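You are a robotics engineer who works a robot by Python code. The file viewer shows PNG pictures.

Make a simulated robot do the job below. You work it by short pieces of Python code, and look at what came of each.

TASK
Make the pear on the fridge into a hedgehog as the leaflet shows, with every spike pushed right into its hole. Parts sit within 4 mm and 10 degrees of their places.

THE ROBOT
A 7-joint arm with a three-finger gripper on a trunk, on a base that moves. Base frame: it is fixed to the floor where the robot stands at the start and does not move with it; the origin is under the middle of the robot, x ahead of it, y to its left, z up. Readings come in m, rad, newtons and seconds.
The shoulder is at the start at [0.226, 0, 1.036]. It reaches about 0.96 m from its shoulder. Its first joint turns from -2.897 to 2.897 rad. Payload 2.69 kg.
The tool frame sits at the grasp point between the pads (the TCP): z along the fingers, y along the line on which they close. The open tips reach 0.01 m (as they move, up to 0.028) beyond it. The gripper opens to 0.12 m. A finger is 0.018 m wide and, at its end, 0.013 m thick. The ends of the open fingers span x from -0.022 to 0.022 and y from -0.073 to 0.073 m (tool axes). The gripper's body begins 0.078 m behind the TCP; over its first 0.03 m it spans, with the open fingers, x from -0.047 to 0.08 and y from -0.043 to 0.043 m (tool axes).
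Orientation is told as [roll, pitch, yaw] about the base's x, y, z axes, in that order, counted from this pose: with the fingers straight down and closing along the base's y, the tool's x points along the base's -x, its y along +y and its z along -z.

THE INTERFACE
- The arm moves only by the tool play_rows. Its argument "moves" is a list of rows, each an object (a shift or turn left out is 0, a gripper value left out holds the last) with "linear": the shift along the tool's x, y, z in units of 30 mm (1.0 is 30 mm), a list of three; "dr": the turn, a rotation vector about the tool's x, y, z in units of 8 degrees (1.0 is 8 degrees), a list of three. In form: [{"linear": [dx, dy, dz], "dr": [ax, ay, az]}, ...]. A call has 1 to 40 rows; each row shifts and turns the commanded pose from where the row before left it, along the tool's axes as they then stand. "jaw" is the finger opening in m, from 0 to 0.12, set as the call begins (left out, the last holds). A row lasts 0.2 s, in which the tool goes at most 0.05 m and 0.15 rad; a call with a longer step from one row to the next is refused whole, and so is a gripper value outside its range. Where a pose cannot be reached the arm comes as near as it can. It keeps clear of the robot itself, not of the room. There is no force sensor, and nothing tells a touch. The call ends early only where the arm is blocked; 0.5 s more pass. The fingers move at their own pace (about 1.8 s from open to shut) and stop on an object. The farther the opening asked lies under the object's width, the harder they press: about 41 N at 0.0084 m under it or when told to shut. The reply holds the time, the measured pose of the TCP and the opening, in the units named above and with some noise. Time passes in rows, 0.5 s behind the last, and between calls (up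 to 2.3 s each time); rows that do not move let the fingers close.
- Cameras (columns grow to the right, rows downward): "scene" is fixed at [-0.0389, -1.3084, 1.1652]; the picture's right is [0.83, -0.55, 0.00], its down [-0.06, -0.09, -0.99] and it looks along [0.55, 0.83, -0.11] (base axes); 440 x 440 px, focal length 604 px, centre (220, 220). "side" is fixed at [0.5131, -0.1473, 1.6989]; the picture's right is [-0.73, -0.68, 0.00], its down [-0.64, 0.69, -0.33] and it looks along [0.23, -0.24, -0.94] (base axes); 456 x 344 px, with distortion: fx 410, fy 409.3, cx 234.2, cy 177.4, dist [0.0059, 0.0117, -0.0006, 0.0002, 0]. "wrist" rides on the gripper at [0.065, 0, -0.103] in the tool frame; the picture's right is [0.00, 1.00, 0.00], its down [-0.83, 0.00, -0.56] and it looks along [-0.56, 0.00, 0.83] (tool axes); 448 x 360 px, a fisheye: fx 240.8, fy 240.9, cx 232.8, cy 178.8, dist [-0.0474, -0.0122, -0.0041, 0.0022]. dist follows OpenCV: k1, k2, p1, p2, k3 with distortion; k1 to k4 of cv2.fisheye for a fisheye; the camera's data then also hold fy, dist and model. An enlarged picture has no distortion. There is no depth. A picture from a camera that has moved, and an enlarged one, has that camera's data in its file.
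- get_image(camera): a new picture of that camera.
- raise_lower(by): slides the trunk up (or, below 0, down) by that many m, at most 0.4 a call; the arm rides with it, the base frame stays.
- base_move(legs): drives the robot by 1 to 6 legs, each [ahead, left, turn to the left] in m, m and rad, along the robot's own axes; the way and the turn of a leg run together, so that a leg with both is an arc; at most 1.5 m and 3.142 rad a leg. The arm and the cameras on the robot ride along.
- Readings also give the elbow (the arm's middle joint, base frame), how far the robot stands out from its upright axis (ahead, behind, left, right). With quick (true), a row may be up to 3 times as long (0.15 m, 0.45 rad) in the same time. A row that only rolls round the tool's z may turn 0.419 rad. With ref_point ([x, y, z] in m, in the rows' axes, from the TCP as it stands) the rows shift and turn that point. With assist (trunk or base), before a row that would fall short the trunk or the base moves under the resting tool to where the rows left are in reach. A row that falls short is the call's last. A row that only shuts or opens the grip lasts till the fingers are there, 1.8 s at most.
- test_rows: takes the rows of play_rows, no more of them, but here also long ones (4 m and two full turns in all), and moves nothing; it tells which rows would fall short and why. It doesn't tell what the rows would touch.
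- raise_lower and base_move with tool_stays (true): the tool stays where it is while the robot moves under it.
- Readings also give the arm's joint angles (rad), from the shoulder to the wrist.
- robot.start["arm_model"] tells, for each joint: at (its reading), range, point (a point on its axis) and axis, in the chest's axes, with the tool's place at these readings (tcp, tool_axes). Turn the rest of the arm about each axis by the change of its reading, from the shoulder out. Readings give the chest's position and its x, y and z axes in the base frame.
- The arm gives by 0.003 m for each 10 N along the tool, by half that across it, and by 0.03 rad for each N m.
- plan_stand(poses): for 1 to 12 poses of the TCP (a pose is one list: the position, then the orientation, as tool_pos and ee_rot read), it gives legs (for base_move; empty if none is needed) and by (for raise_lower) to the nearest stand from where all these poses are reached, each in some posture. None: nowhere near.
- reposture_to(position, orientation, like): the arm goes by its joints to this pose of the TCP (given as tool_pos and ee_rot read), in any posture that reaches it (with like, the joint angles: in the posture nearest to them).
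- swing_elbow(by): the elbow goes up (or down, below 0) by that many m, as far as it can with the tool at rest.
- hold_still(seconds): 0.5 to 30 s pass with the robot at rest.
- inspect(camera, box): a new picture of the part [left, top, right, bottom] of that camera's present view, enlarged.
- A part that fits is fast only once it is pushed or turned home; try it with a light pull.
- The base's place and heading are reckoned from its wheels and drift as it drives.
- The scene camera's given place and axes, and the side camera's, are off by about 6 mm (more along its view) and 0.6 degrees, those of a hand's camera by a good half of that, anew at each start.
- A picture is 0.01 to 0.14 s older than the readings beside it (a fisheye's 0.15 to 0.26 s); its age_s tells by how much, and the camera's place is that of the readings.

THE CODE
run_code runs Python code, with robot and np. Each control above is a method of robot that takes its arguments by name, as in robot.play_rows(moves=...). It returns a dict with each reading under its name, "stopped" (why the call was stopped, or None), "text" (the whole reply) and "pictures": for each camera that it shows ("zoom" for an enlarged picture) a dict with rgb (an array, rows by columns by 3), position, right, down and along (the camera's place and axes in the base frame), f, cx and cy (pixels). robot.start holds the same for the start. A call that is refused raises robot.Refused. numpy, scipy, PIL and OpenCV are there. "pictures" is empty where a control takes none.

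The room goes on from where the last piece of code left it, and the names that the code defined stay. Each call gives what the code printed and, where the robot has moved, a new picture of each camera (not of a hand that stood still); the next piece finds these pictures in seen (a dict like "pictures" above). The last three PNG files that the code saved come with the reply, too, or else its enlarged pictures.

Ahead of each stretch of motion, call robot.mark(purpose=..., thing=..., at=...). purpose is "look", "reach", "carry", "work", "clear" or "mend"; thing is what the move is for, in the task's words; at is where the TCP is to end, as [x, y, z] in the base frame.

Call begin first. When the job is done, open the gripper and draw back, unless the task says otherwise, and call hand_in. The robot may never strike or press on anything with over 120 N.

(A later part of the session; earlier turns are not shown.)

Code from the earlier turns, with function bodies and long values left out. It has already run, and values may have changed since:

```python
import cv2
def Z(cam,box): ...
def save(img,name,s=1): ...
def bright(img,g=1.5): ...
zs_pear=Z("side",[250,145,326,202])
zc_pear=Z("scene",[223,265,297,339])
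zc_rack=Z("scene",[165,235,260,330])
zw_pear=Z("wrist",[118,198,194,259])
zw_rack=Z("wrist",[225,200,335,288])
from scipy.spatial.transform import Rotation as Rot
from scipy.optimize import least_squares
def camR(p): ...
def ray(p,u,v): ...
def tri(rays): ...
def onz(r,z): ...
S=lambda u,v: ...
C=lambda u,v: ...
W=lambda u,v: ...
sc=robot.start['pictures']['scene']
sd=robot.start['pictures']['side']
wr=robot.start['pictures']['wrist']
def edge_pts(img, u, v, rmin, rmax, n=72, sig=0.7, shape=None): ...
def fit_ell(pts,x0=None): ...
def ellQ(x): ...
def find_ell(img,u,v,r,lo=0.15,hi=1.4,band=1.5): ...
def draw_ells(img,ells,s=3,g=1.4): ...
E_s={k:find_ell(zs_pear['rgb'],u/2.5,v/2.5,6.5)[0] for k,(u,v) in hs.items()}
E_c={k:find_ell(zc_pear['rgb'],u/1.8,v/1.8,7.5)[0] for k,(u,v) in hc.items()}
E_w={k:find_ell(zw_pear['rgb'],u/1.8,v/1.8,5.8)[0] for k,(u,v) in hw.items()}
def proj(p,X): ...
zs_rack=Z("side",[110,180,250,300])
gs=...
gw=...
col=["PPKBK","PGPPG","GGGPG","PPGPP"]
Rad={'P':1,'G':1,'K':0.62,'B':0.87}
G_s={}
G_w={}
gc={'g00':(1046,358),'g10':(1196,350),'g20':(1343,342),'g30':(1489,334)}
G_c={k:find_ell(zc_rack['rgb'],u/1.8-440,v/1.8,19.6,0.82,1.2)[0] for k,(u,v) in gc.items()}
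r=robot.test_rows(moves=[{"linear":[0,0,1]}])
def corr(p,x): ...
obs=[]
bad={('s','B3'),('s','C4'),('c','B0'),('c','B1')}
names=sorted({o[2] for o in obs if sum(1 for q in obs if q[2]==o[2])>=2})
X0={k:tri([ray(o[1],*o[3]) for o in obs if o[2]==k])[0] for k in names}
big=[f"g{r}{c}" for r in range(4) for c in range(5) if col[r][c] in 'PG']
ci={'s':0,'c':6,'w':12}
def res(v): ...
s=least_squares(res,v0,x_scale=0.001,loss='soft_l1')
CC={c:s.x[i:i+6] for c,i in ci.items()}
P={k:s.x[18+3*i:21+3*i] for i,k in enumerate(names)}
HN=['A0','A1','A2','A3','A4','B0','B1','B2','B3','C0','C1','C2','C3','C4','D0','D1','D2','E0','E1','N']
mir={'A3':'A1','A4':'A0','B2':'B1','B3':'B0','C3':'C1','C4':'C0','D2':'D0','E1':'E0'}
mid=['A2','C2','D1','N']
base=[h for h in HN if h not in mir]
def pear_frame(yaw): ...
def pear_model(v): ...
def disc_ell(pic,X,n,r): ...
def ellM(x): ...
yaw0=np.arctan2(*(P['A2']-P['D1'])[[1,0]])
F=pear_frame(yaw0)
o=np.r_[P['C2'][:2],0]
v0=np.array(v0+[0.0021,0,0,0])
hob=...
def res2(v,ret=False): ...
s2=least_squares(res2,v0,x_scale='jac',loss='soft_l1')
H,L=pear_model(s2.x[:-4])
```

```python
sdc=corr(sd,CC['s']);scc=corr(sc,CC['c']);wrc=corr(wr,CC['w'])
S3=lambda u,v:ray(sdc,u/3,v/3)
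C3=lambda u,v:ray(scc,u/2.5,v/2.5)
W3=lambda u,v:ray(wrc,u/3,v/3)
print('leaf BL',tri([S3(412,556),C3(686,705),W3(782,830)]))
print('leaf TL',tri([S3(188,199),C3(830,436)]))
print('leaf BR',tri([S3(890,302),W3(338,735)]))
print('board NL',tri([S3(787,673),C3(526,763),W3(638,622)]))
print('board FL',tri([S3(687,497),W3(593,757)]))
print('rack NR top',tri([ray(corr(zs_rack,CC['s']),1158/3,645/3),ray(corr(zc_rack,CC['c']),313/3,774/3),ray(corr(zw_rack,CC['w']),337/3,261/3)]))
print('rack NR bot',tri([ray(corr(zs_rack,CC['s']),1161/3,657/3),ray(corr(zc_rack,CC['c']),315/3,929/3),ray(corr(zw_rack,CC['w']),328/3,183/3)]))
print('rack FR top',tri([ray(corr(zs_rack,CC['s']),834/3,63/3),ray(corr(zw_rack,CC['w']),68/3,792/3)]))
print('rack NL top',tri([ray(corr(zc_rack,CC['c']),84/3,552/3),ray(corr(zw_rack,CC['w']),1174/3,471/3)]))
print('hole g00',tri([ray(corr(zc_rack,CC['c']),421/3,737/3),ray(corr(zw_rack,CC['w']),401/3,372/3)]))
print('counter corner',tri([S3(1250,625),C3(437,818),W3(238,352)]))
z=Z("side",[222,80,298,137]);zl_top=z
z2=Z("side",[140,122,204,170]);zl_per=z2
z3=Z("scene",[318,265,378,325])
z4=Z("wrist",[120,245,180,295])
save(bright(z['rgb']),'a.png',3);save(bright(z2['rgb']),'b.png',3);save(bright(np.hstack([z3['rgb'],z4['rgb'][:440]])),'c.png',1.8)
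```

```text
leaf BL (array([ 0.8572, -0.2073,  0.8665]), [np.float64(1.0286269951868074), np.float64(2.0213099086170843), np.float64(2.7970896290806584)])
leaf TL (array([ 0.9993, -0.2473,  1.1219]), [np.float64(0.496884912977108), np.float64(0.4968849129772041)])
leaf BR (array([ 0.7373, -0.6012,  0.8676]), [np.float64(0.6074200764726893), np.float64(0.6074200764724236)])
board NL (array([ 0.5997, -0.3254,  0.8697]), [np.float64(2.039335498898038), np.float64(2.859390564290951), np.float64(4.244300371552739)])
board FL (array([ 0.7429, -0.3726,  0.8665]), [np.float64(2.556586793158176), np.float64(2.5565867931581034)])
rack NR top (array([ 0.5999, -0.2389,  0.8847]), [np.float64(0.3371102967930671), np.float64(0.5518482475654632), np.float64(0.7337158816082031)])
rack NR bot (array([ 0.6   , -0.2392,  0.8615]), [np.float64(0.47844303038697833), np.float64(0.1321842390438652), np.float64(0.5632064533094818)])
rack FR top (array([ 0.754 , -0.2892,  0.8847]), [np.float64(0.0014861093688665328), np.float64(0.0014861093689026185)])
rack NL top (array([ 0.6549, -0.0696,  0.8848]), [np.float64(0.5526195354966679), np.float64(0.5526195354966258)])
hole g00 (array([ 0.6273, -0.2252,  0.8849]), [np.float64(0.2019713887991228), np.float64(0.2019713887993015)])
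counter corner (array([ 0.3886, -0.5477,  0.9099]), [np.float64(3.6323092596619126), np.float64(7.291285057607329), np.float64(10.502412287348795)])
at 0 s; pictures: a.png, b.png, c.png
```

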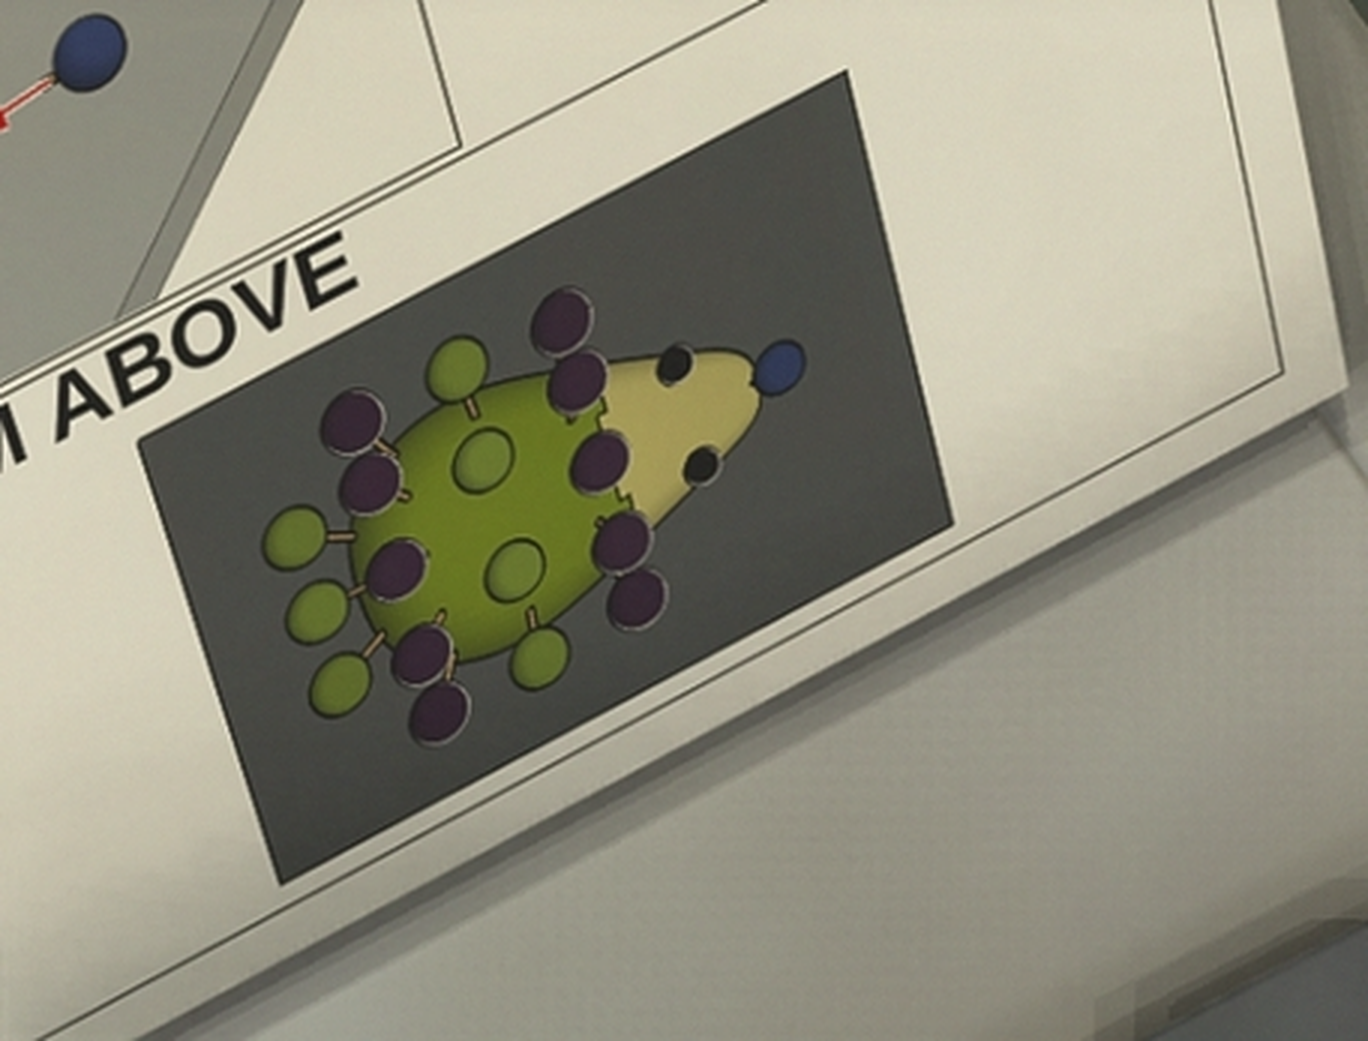

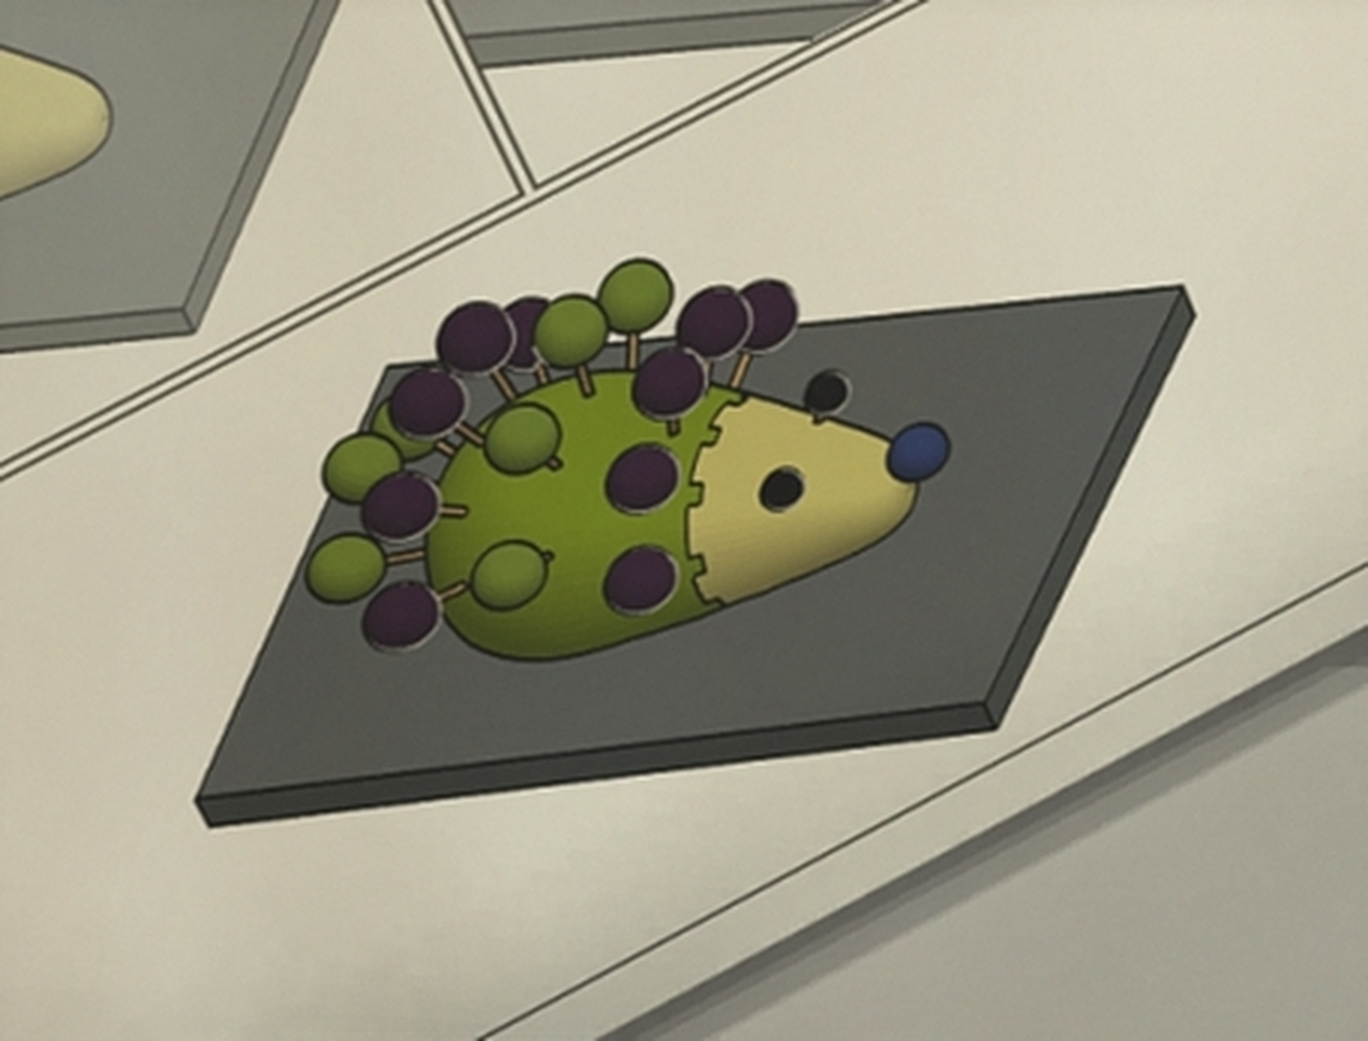

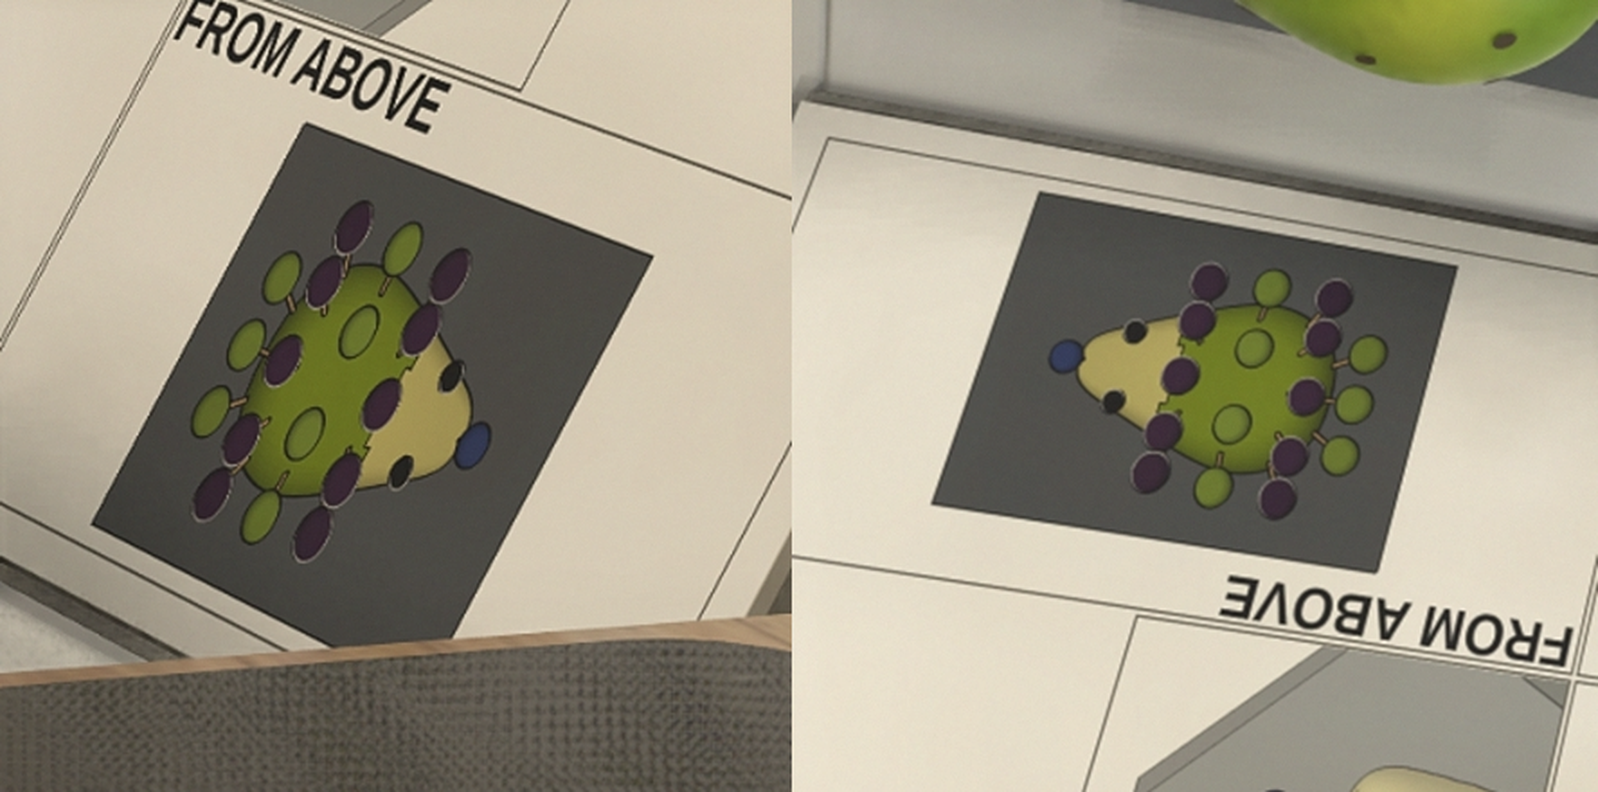

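```python
top={'A0':(637,599),'A1':(622,542),'A2':(600,462),'A3':(578,381),'A4':(562,321),'B0':(540,657),'B1':(515,570),'B2':(484,460),'B3':(457,369),'C0':(439,713),'C1':(421,654),'C2':(396,569),'C3':(371,483),'C4':(353,421),'D0':(339,684),'D1':(317,611),'D2':(294,538),'E0':(701,466),'E1':(675,364),'N':(780,367)}
per={'A0':(640,579),'A1':(642,479),'A2':(670,381),'A3':(715,321),'A4':(762,315),'B0':(509,574),'B1':(522,438),'B2':(571,330),'B3':(635,295),'C0':(401,615),'C1':(401,506),'C2':(428,402),'C3':(476,337),'D0':(346,568),'D1':(360,467),'E0':(781,489),'E1':(826,391),'N':(919,451)}
Hm=cv2.getPerspectiveTransform(np.float32([[138,440],[847,70],[953,523],[281,885]]),np.float32([[-100,75],[100,75],[100,-75],[-100,-75]]))
T={k:cv2.perspectiveTransform(np.float32([[v]]),Hm)[0,0] for k,v in top.items()}
def dd(h,v): return v[0] if h[0] in 'ABCD' else (v[1] if h[0]=='E' else v[2])
def r3(v):
    out=[]
    for h in HN:
        g=L[h][0]*1000+dd(h,v)*L[h][1]
        out+=[(g[0]*v[3]+v[4])-T[h][0],g[1]*v[5]-T[h][1]]
    Pm=np.r_[v[6:17],1].reshape(3,4)
    for h in per:
        g=L[h][0]*1000+dd(h,v)*L[h][1]-[0,0,900]
        q=Pm@np.r_[g,1];out+=list((q[:2]/q[2]-per[h])/3.5)
    return np.array(out)
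s3=least_squares(r3,np.r_[22,7,9,1,-45,1,3,0,0,500,0,-2,-2,400,0,0,0])
print(s3.x[:6]);print(np.round(s3.fun[:40].reshape(-1,2),2).T);print(np.round(s3.fun[40:].reshape(-1,2),2).T)
a=[Z("side",b)["rgb"] for b in ([262,0,286,10],[208,10,232,28],[222,48,246,66],[160,30,184,48])]
print([x.shape for x in a])
save(bright(np.vstack([np.hstack(a[:2]),np.hstack(a[2:])])),"a.png",1.2)
z=Z("scene",[15,5,145,185]);save(bright(z['rgb']),'b.png',2.8);zc_grip=z
```

```text
[ 18.2984   6.7313   9.5378   0.9259 -39.8484   1.0253]
[[-0.09 -0.54 -0.26 -0.46 -0.2  -0.11  1.03  0.97  0.19 -0.05 -0.01  0.51 -0.21 -0.25 -0.1  -0.49 -0.08  0.19  0.05 -0.08]
 [ 0.49  0.04  0.04  0.22 -0.32  0.08  0.1   0.01 -0.12 -0.23 -0.52 -0.32  0.14  0.03 -0.39 -0.29  0.06  0.03  0.05  0.18]]
[[-0.06 -0.42 -0.33 -0.65 -0.1  -0.3   0.97  0.91 -0.04  0.2  -0.68 -0.1  -0.49  0.04  0.4   0.29  0.4  -0.04]
 [ 0.03 -0.02  0.46  0.23  0.13 -0.17 -0.21 -0.26 -0.35  0.12  0.23 -0.2  -0.06 -0.29  0.47 -0.12  0.2  -0.19]]
[(347, 456, 3), (347, 456, 3), (347, 456, 3), (347, 456, 3)]
at 0 s; pictures: a.png, b.png
```

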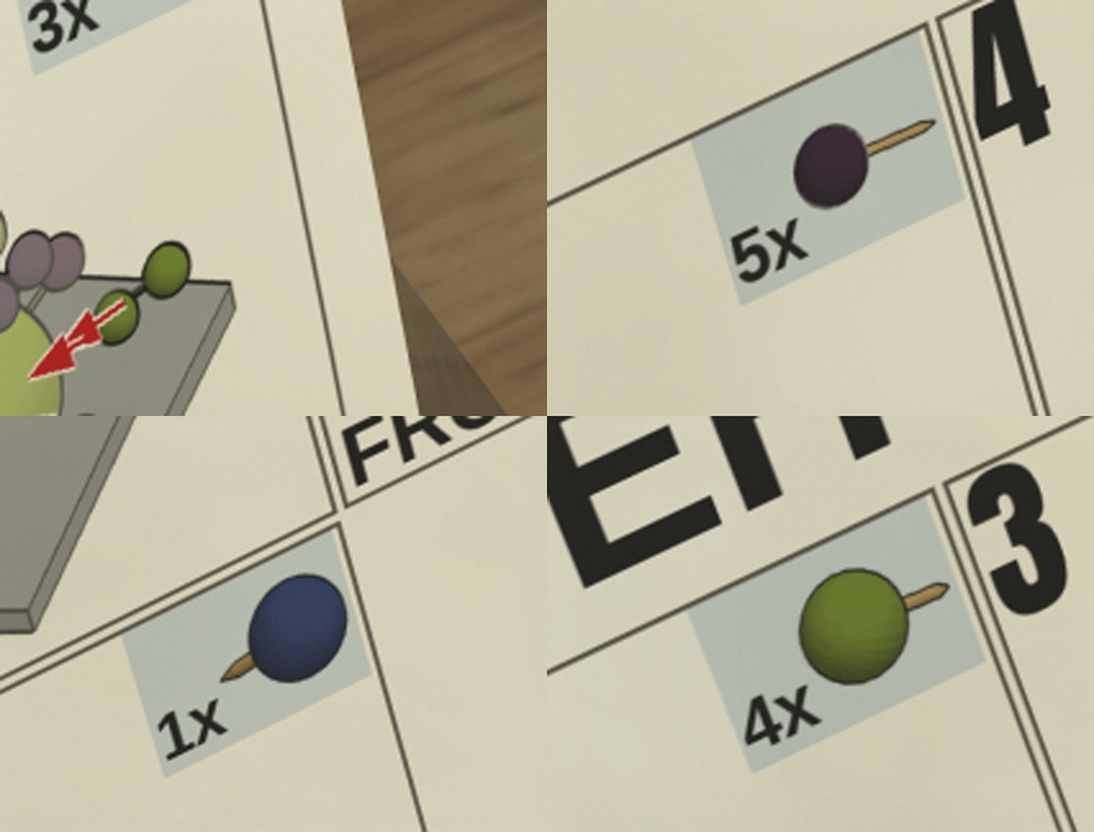

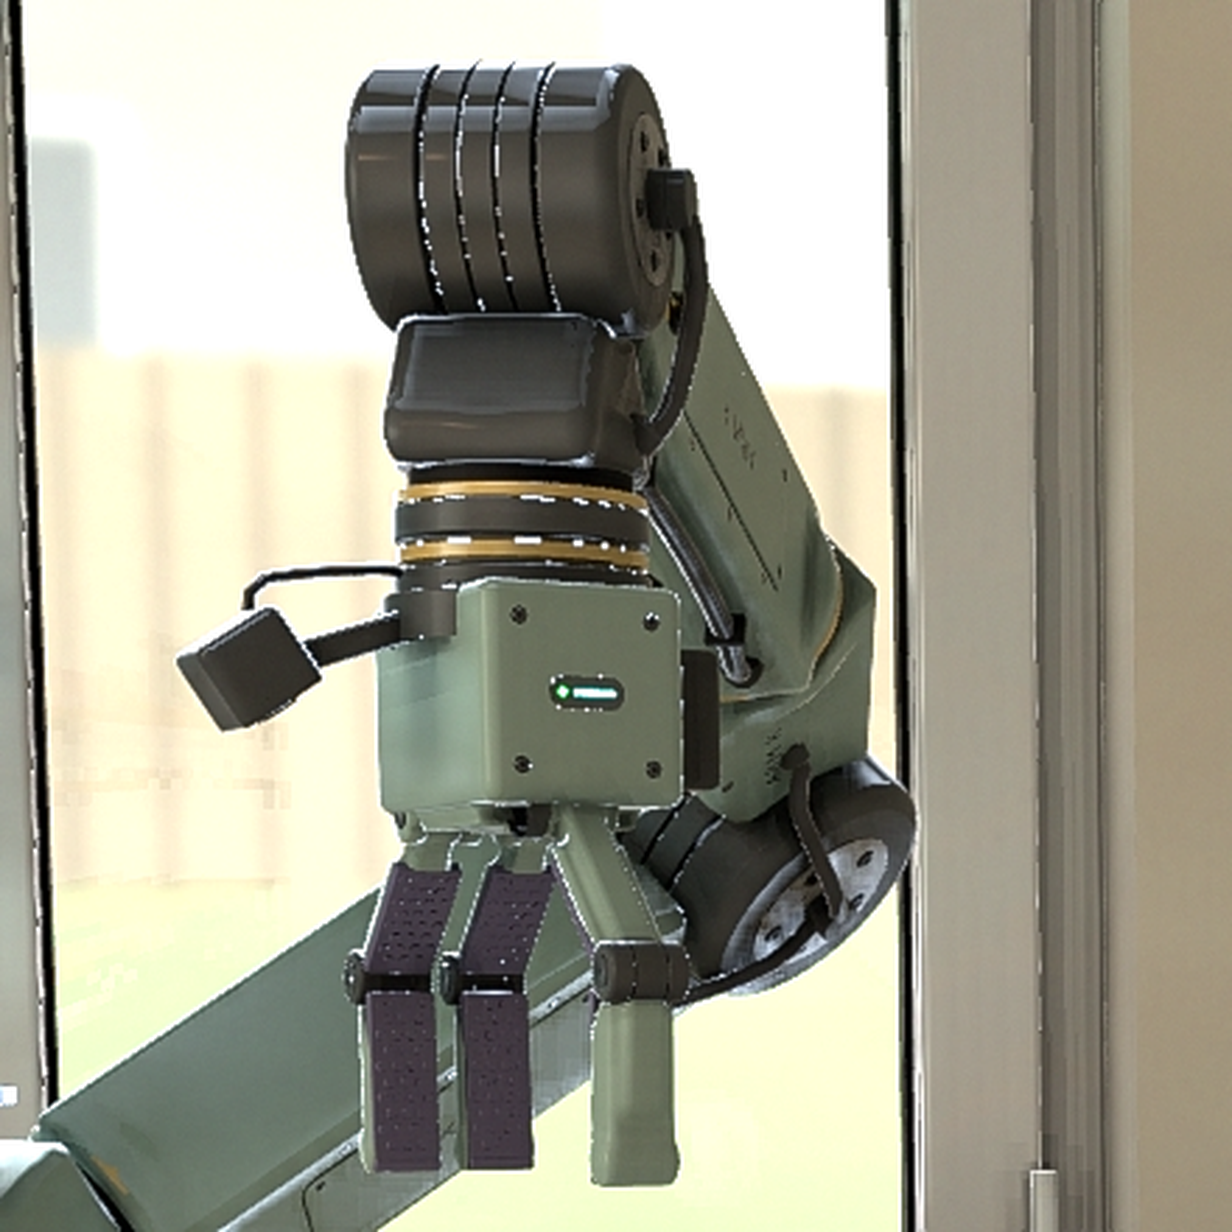

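```python
z=Z("wrist",[230,0,448,130]);save(bright(z['rgb'],1.2),'a.png',2.2)
z=Z("side",[228,172,456,344]);save(bright(z['rgb'],1.2),'b.png',2.2)
z=Z("scene",[0,200,240,440]);save(bright(z['rgb'],1.4),'c.png',2.2)
for uv in [(262,10),(318,17)]: print(onz(ray(wrc,*uv),0))
print('door top front R',tri([S3(1170,655),W3(310,370)]))
print('door top front L',tri([S3(482,1030),C3(330,722)]))
print('handle top',tri([C3(292,760),W3(1028,490)]))
print('handle bot',onz(W3(915,347),0.4))
print('door bottom',onz(W3(550,200),0.05),onz(W3(857,295),0.05))
for uv in [(1250,570),(1100,370),(850,50)]: print('counter edge',onz(S3(*uv),0.91))
print('counter corner',tri([C3(437,818),W3(238,378)]),tri([C3(437,818),S3(1250,600)]))
for uv in [(1112,240),(1290,465),(1285,148)]: print('scale',onz(S3(*uv),0.935))
print('shaker',tri([S3(1065,50),W3(150,795)]))
```

```text
[ 0.108  -0.1409  0.    ]
[0.1067 0.1523 0.    ]
door top front R (array([ 0.4121, -0.5214,  0.8597]), [np.float64(1.91626976775134), np.float64(1.9162697677514677)])
door top front L (array([ 0.587 , -0.0157,  0.8499]), [np.float64(7.157641411468182), np.float64(7.157641411468392)])
handle top (array([ 0.5184, -0.0543,  0.8283]), [np.float64(3.8453545333067476), np.float64(3.845354533306633)])
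handle bot [ 0.5528 -0.0139  0.4   ]
door bottom [ 0.4106 -0.5249  0.05  ] [ 0.5755 -0.0133  0.05  ]
counter edge [ 0.4134 -0.5824  0.91  ]
counter edge [ 0.5787 -0.6364  0.91  ]
counter edge [ 0.896  -0.7322  0.91  ]
counter corner (array([ 0.3953, -0.5438,  0.912 ]), [np.float64(1.8545154531106254), np.float64(1.8545154531105772)]) (array([ 0.3967, -0.5575,  0.9171]), [np.float64(6.4402653788008415), np.float64(6.440265378800859)])
scale [ 0.6331 -0.7119  0.935 ]
scale [ 0.4391 -0.6494  0.935 ]
scale [ 0.5856 -0.8627  0.935 ]
shaker (array([ 0.748 , -0.7945,  0.9729]), [np.float64(2.3764514848205596), np.float64(2.3764514848206284)])
at 0 s; pictures: a.png, b.png, c.png
```

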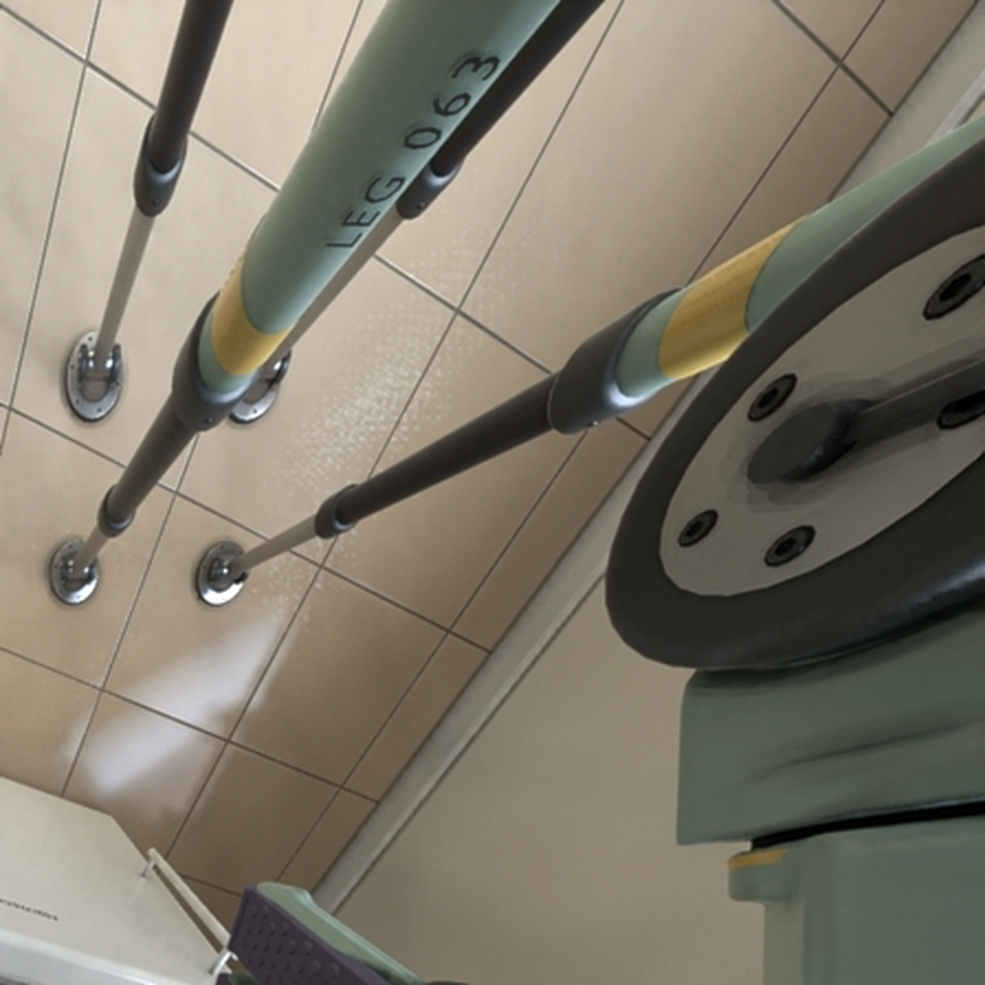

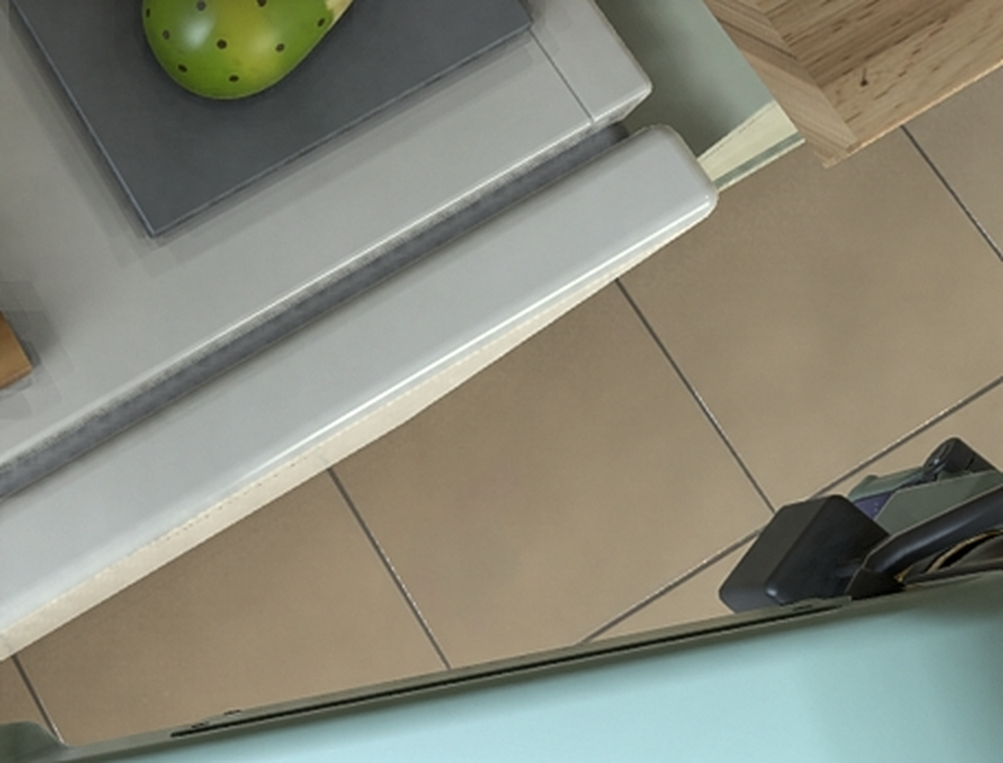

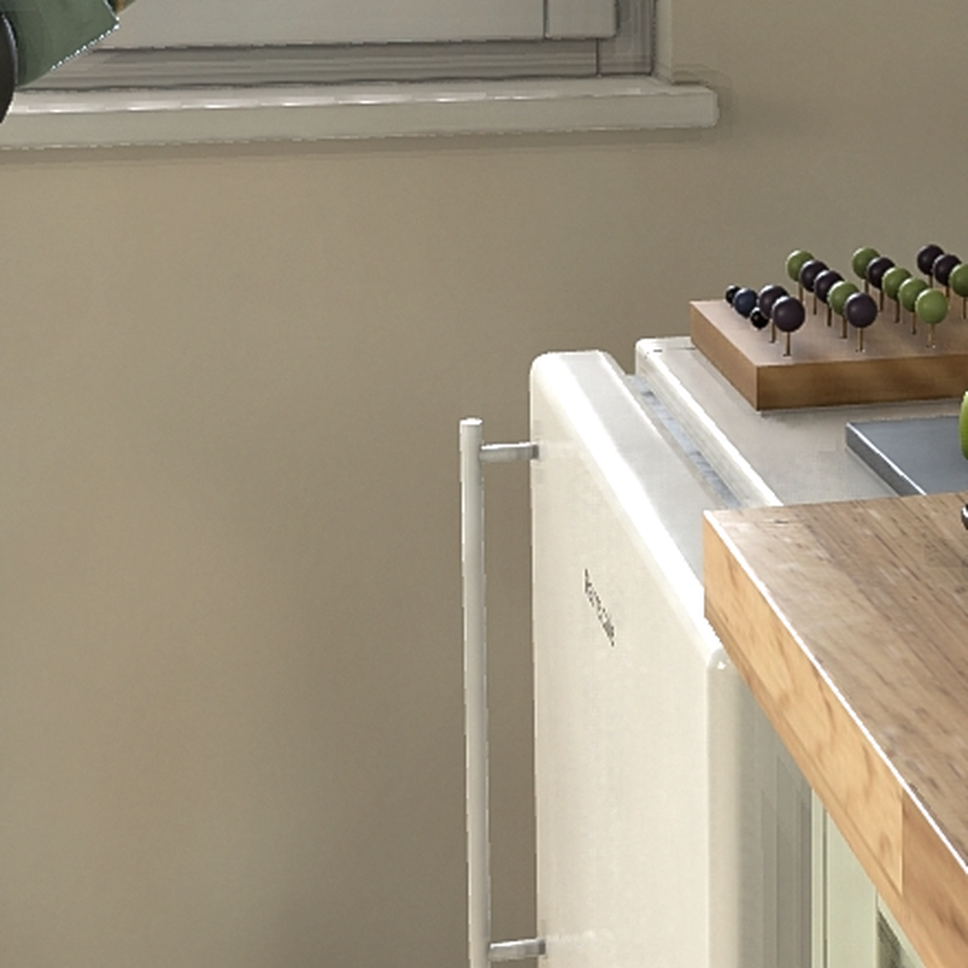

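```python
am=robot.start['arm_model']
AT=np.array(am['at']);AX=np.array(am['axis']);AX/=np.linalg.norm(AX,axis=1)[:,None];PT=np.array(am['point']);RG=np.array(am['range'])
def fk_ref(q):
    R=np.eye(3);t=np.zeros(3);ax=[];pt=[]
    for i in range(7):
        ax.append(R@AX[i]);pt.append(R@PT[i]+t)
        Ri=Rot.from_rotvec(AX[i]*(q[i]-AT[i])).as_matrix()
        t=t+R@(PT[i]-Ri@PT[i]);R=R@Ri
    return R@np.array(am['tcp'])+t,R@np.array(am['tool_axes']).T,np.array(ax),np.array(pt)
p,R,ax,pt=fk_ref(np.zeros(7));print(p,R,ax,pt,sep='\n')
print(robot.plan_stand(poses=[[0.66,-0.44,0.97,0,0,-0.31],[0.72,-0.2,0.93,0,0,1.26]]))
```

```text
[ 0.1    -0.0001 -0.9555]
[[-1.      0.0001 -0.0001]
 [ 0.0001  1.     -0.0001]
 [ 0.0001 -0.0001 -1.    ]]
[[ 0.      0.     -1.    ]
 [-0.     -1.      0.    ]
 [ 0.     -0.     -1.    ]
 [-0.     -1.      0.    ]
 [ 0.     -0.     -1.    ]
 [-0.0001 -1.      0.    ]
 [-0.0001 -0.0001 -1.    ]]
[[ 0.1     0.      0.1   ]
 [ 0.1     0.      0.    ]
 [ 0.1    -0.     -0.108 ]
 [ 0.1353 -0.     -0.36  ]
 [ 0.1    -0.0001 -0.4752]
 [ 0.1    -0.0001 -0.7201]
 [ 0.1    -0.0001 -0.7901]]
{'stopped': None, 'text': 'legs: [[0.075, -0.075, 0.0]]\nby: 0.0', 'legs': [[0.075, -0.075, 0.0]], 'by': 0.0, 'pictures': {}}
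at 0 s; pictures: scene, wrist, side
```

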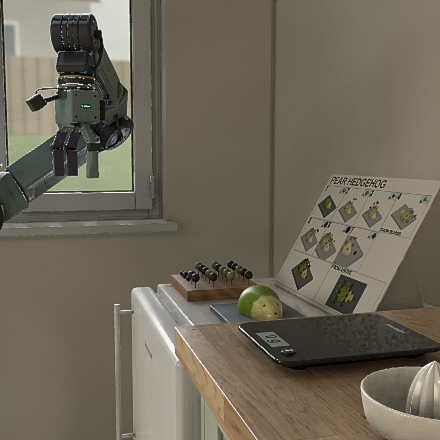

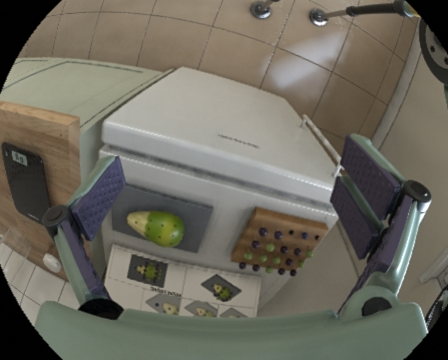

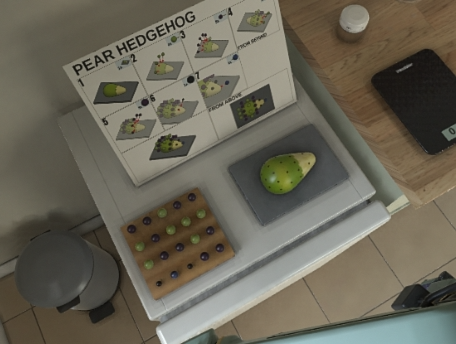

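```python
def Rz(a):
    a=np.asarray(a,float);c,s=np.cos(a),np.sin(a);M=np.zeros(a.shape+(3,3));M[...,0,0]=c;M[...,1,1]=c;M[...,0,1]=-s;M[...,1,0]=s;M[...,2,2]=1;return M
def Ry(a):
    a=np.asarray(a,float);c,s=np.cos(a),np.sin(a);M=np.zeros(a.shape+(3,3));M[...,0,0]=c;M[...,2,2]=c;M[...,0,2]=s;M[...,2,0]=-s;M[...,1,1]=1;return M
def Rx(a):
    c,s=np.cos(a),np.sin(a);return np.array([[1,0,0],[0,c,-s],[0,s,c]])
R0=np.diag([-1.,1,-1]);EO=np.array([0.0353,0,-0.36]);FO=np.array([-0.0353,0,-0.36]);LT=0.2354
def fk(q,sh=np.zeros(3),hd=0.):
    Rs=Rz(hd-q[0])@Ry(-q[1])@Rz(-q[2]);e=sh+Rs@EO;R4=Rs@Ry(-q[3]);w=e+R4@FO
    R=R4@Rz(-q[4])@Ry(-q[5])@Rz(-q[6])@R0
    return w+R[:,2]*LT,R,e,w
_q4=np.linspace(0.2,2.7,500);_d=np.linalg.norm(EO+Ry(-_q4)@FO,axis=1)
wrap=lambda a:(a+np.pi)%(2*np.pi)-np.pi
def zyz(M):
    return np.arctan2(M[...,1,2],M[...,0,2]),np.arccos(np.clip(M[...,2,2],-1,1)),np.arctan2(M[...,2,1],-M[...,2,0])
PHI=np.radians(np.arange(-180,180,4.))
def ik_all(p,R,sh,hd,flip=False):
    Rb=Rz(-hd);w=Rb@(p-R[:,2]*LT-sh);Rt=Rb@R;d=np.linalg.norm(w)
    if d>_d[0] or d<_d[-1]: return None
    q4=np.interp(-d,-_d,_q4);w0=EO+Ry(-q4)@FO
    a=w0/np.linalg.norm(w0);b=np.array([0,1.,0]);A=np.c_[a,b,np.cross(a,b)]
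    a2=w/d;b2=np.cross([0,0,1.],a2);b2/=np.linalg.norm(b2);B=np.c_[a2,b2,np.cross(a2,b2)]
    Rs=Rot.from_rotvec(PHI[:,None]*a2).as_matrix()@(B@A.T)
    al,be,ga=zyz(Rs);q1=wrap(-(al+np.pi));q2=be;q3=wrap(-(ga+np.pi))
    Rw=np.swapaxes(Rs@Ry(-q4),1,2)@(Rt@R0)
    al,be,ga=zyz(Rw)
    if flip: q5=wrap(-al);q6=-be;q7=wrap(-ga)
    else: q5=wrap(-(al+np.pi));q6=be;q7=wrap(-(ga+np.pi))
    Q=np.c_[q1,q2,q3,np.full(len(PHI),q4),q5,q6,q7]
    el=sh+(Rs@EO)@Rb
    return Q,el
def margin(Q): return np.minimum(Q-RG[:,0],RG[:,1]-Q).min(-1)
def rpy2R(e): return Rot.from_euler('xyz',e).as_matrix()@R0
def R2rpy(R): return Rot.from_matrix(R@R0).as_euler('xyz')
sh0=np.array([0.226,0,1.036])
p,R,e,w=fk(AT,sh0);print(p,e,w)
Q,el=ik_all(p,R,sh0,0);i=np.argmin(np.abs(Q-AT).sum(1));print(Q[i],np.degrees(PHI[i]),el[i])
print(np.c_[np.degrees(PHI),Q,margin(Q),el][margin(Q)>0])
# pear profile from holes: circles about the axis
for row in 'ABCD':
    pts=np.array([L[h][0] for h in HN if h[0]==row]);f=least_squares(lambda v:np.hypot(pts[:,1],pts[:,2]-v[0])-v[1],[0.885,0.035]);print(row,pts[0,0],f.x)
```

```text
[ 0.3518 -0.2897  1.1308] [ 0.53   -0.0049  1.232 ] [ 0.3518 -0.2897  1.3662]
[-0.0835  2.0939  0.904   1.9698  0.7944  1.8751  0.9451] 100.0 [ 0.5282 -0.0025  1.2348]
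[[-104.        2.4472    2.14     -0.921     1.9698   -0.7678    1.8341    2.9728    0.0243    0.0198   -0.2083    1.248 ]
 [  88.        0.0412    1.9601    0.843     1.9698    0.8649    2.0039    0.8189    0.0032    0.5488   -0.0397    1.1943]
 [  92.       -0.0005    2.0039    0.8649    1.9698    0.8429    1.9601    0.8606    0.0471    0.5432   -0.0267    1.2079]
 [  96.       -0.042     2.0486    0.8853    1.9698    0.8194    1.9171    0.9026    0.09      0.5363   -0.0143    1.2214]
 [ 100.       -0.0835    2.0939    0.904     1.9698    0.7944    1.8751    0.9451    0.0703    0.5282   -0.0025    1.2348]
 [ 104.       -0.1251    2.14      0.921     1.9698    0.7678    1.8341    0.9881    0.0243    0.519     0.0085    1.248 ]]
A 0.050753931036140384 [0.8856 0.0329]
B 0.024827263155277876 [0.8849 0.0403]
C 9.184417220307592e-06 [0.8852 0.0368]
D -0.017434152314133294 [0.8851 0.0204]
at 0 s; pictures: none, as the robot has not moved
```

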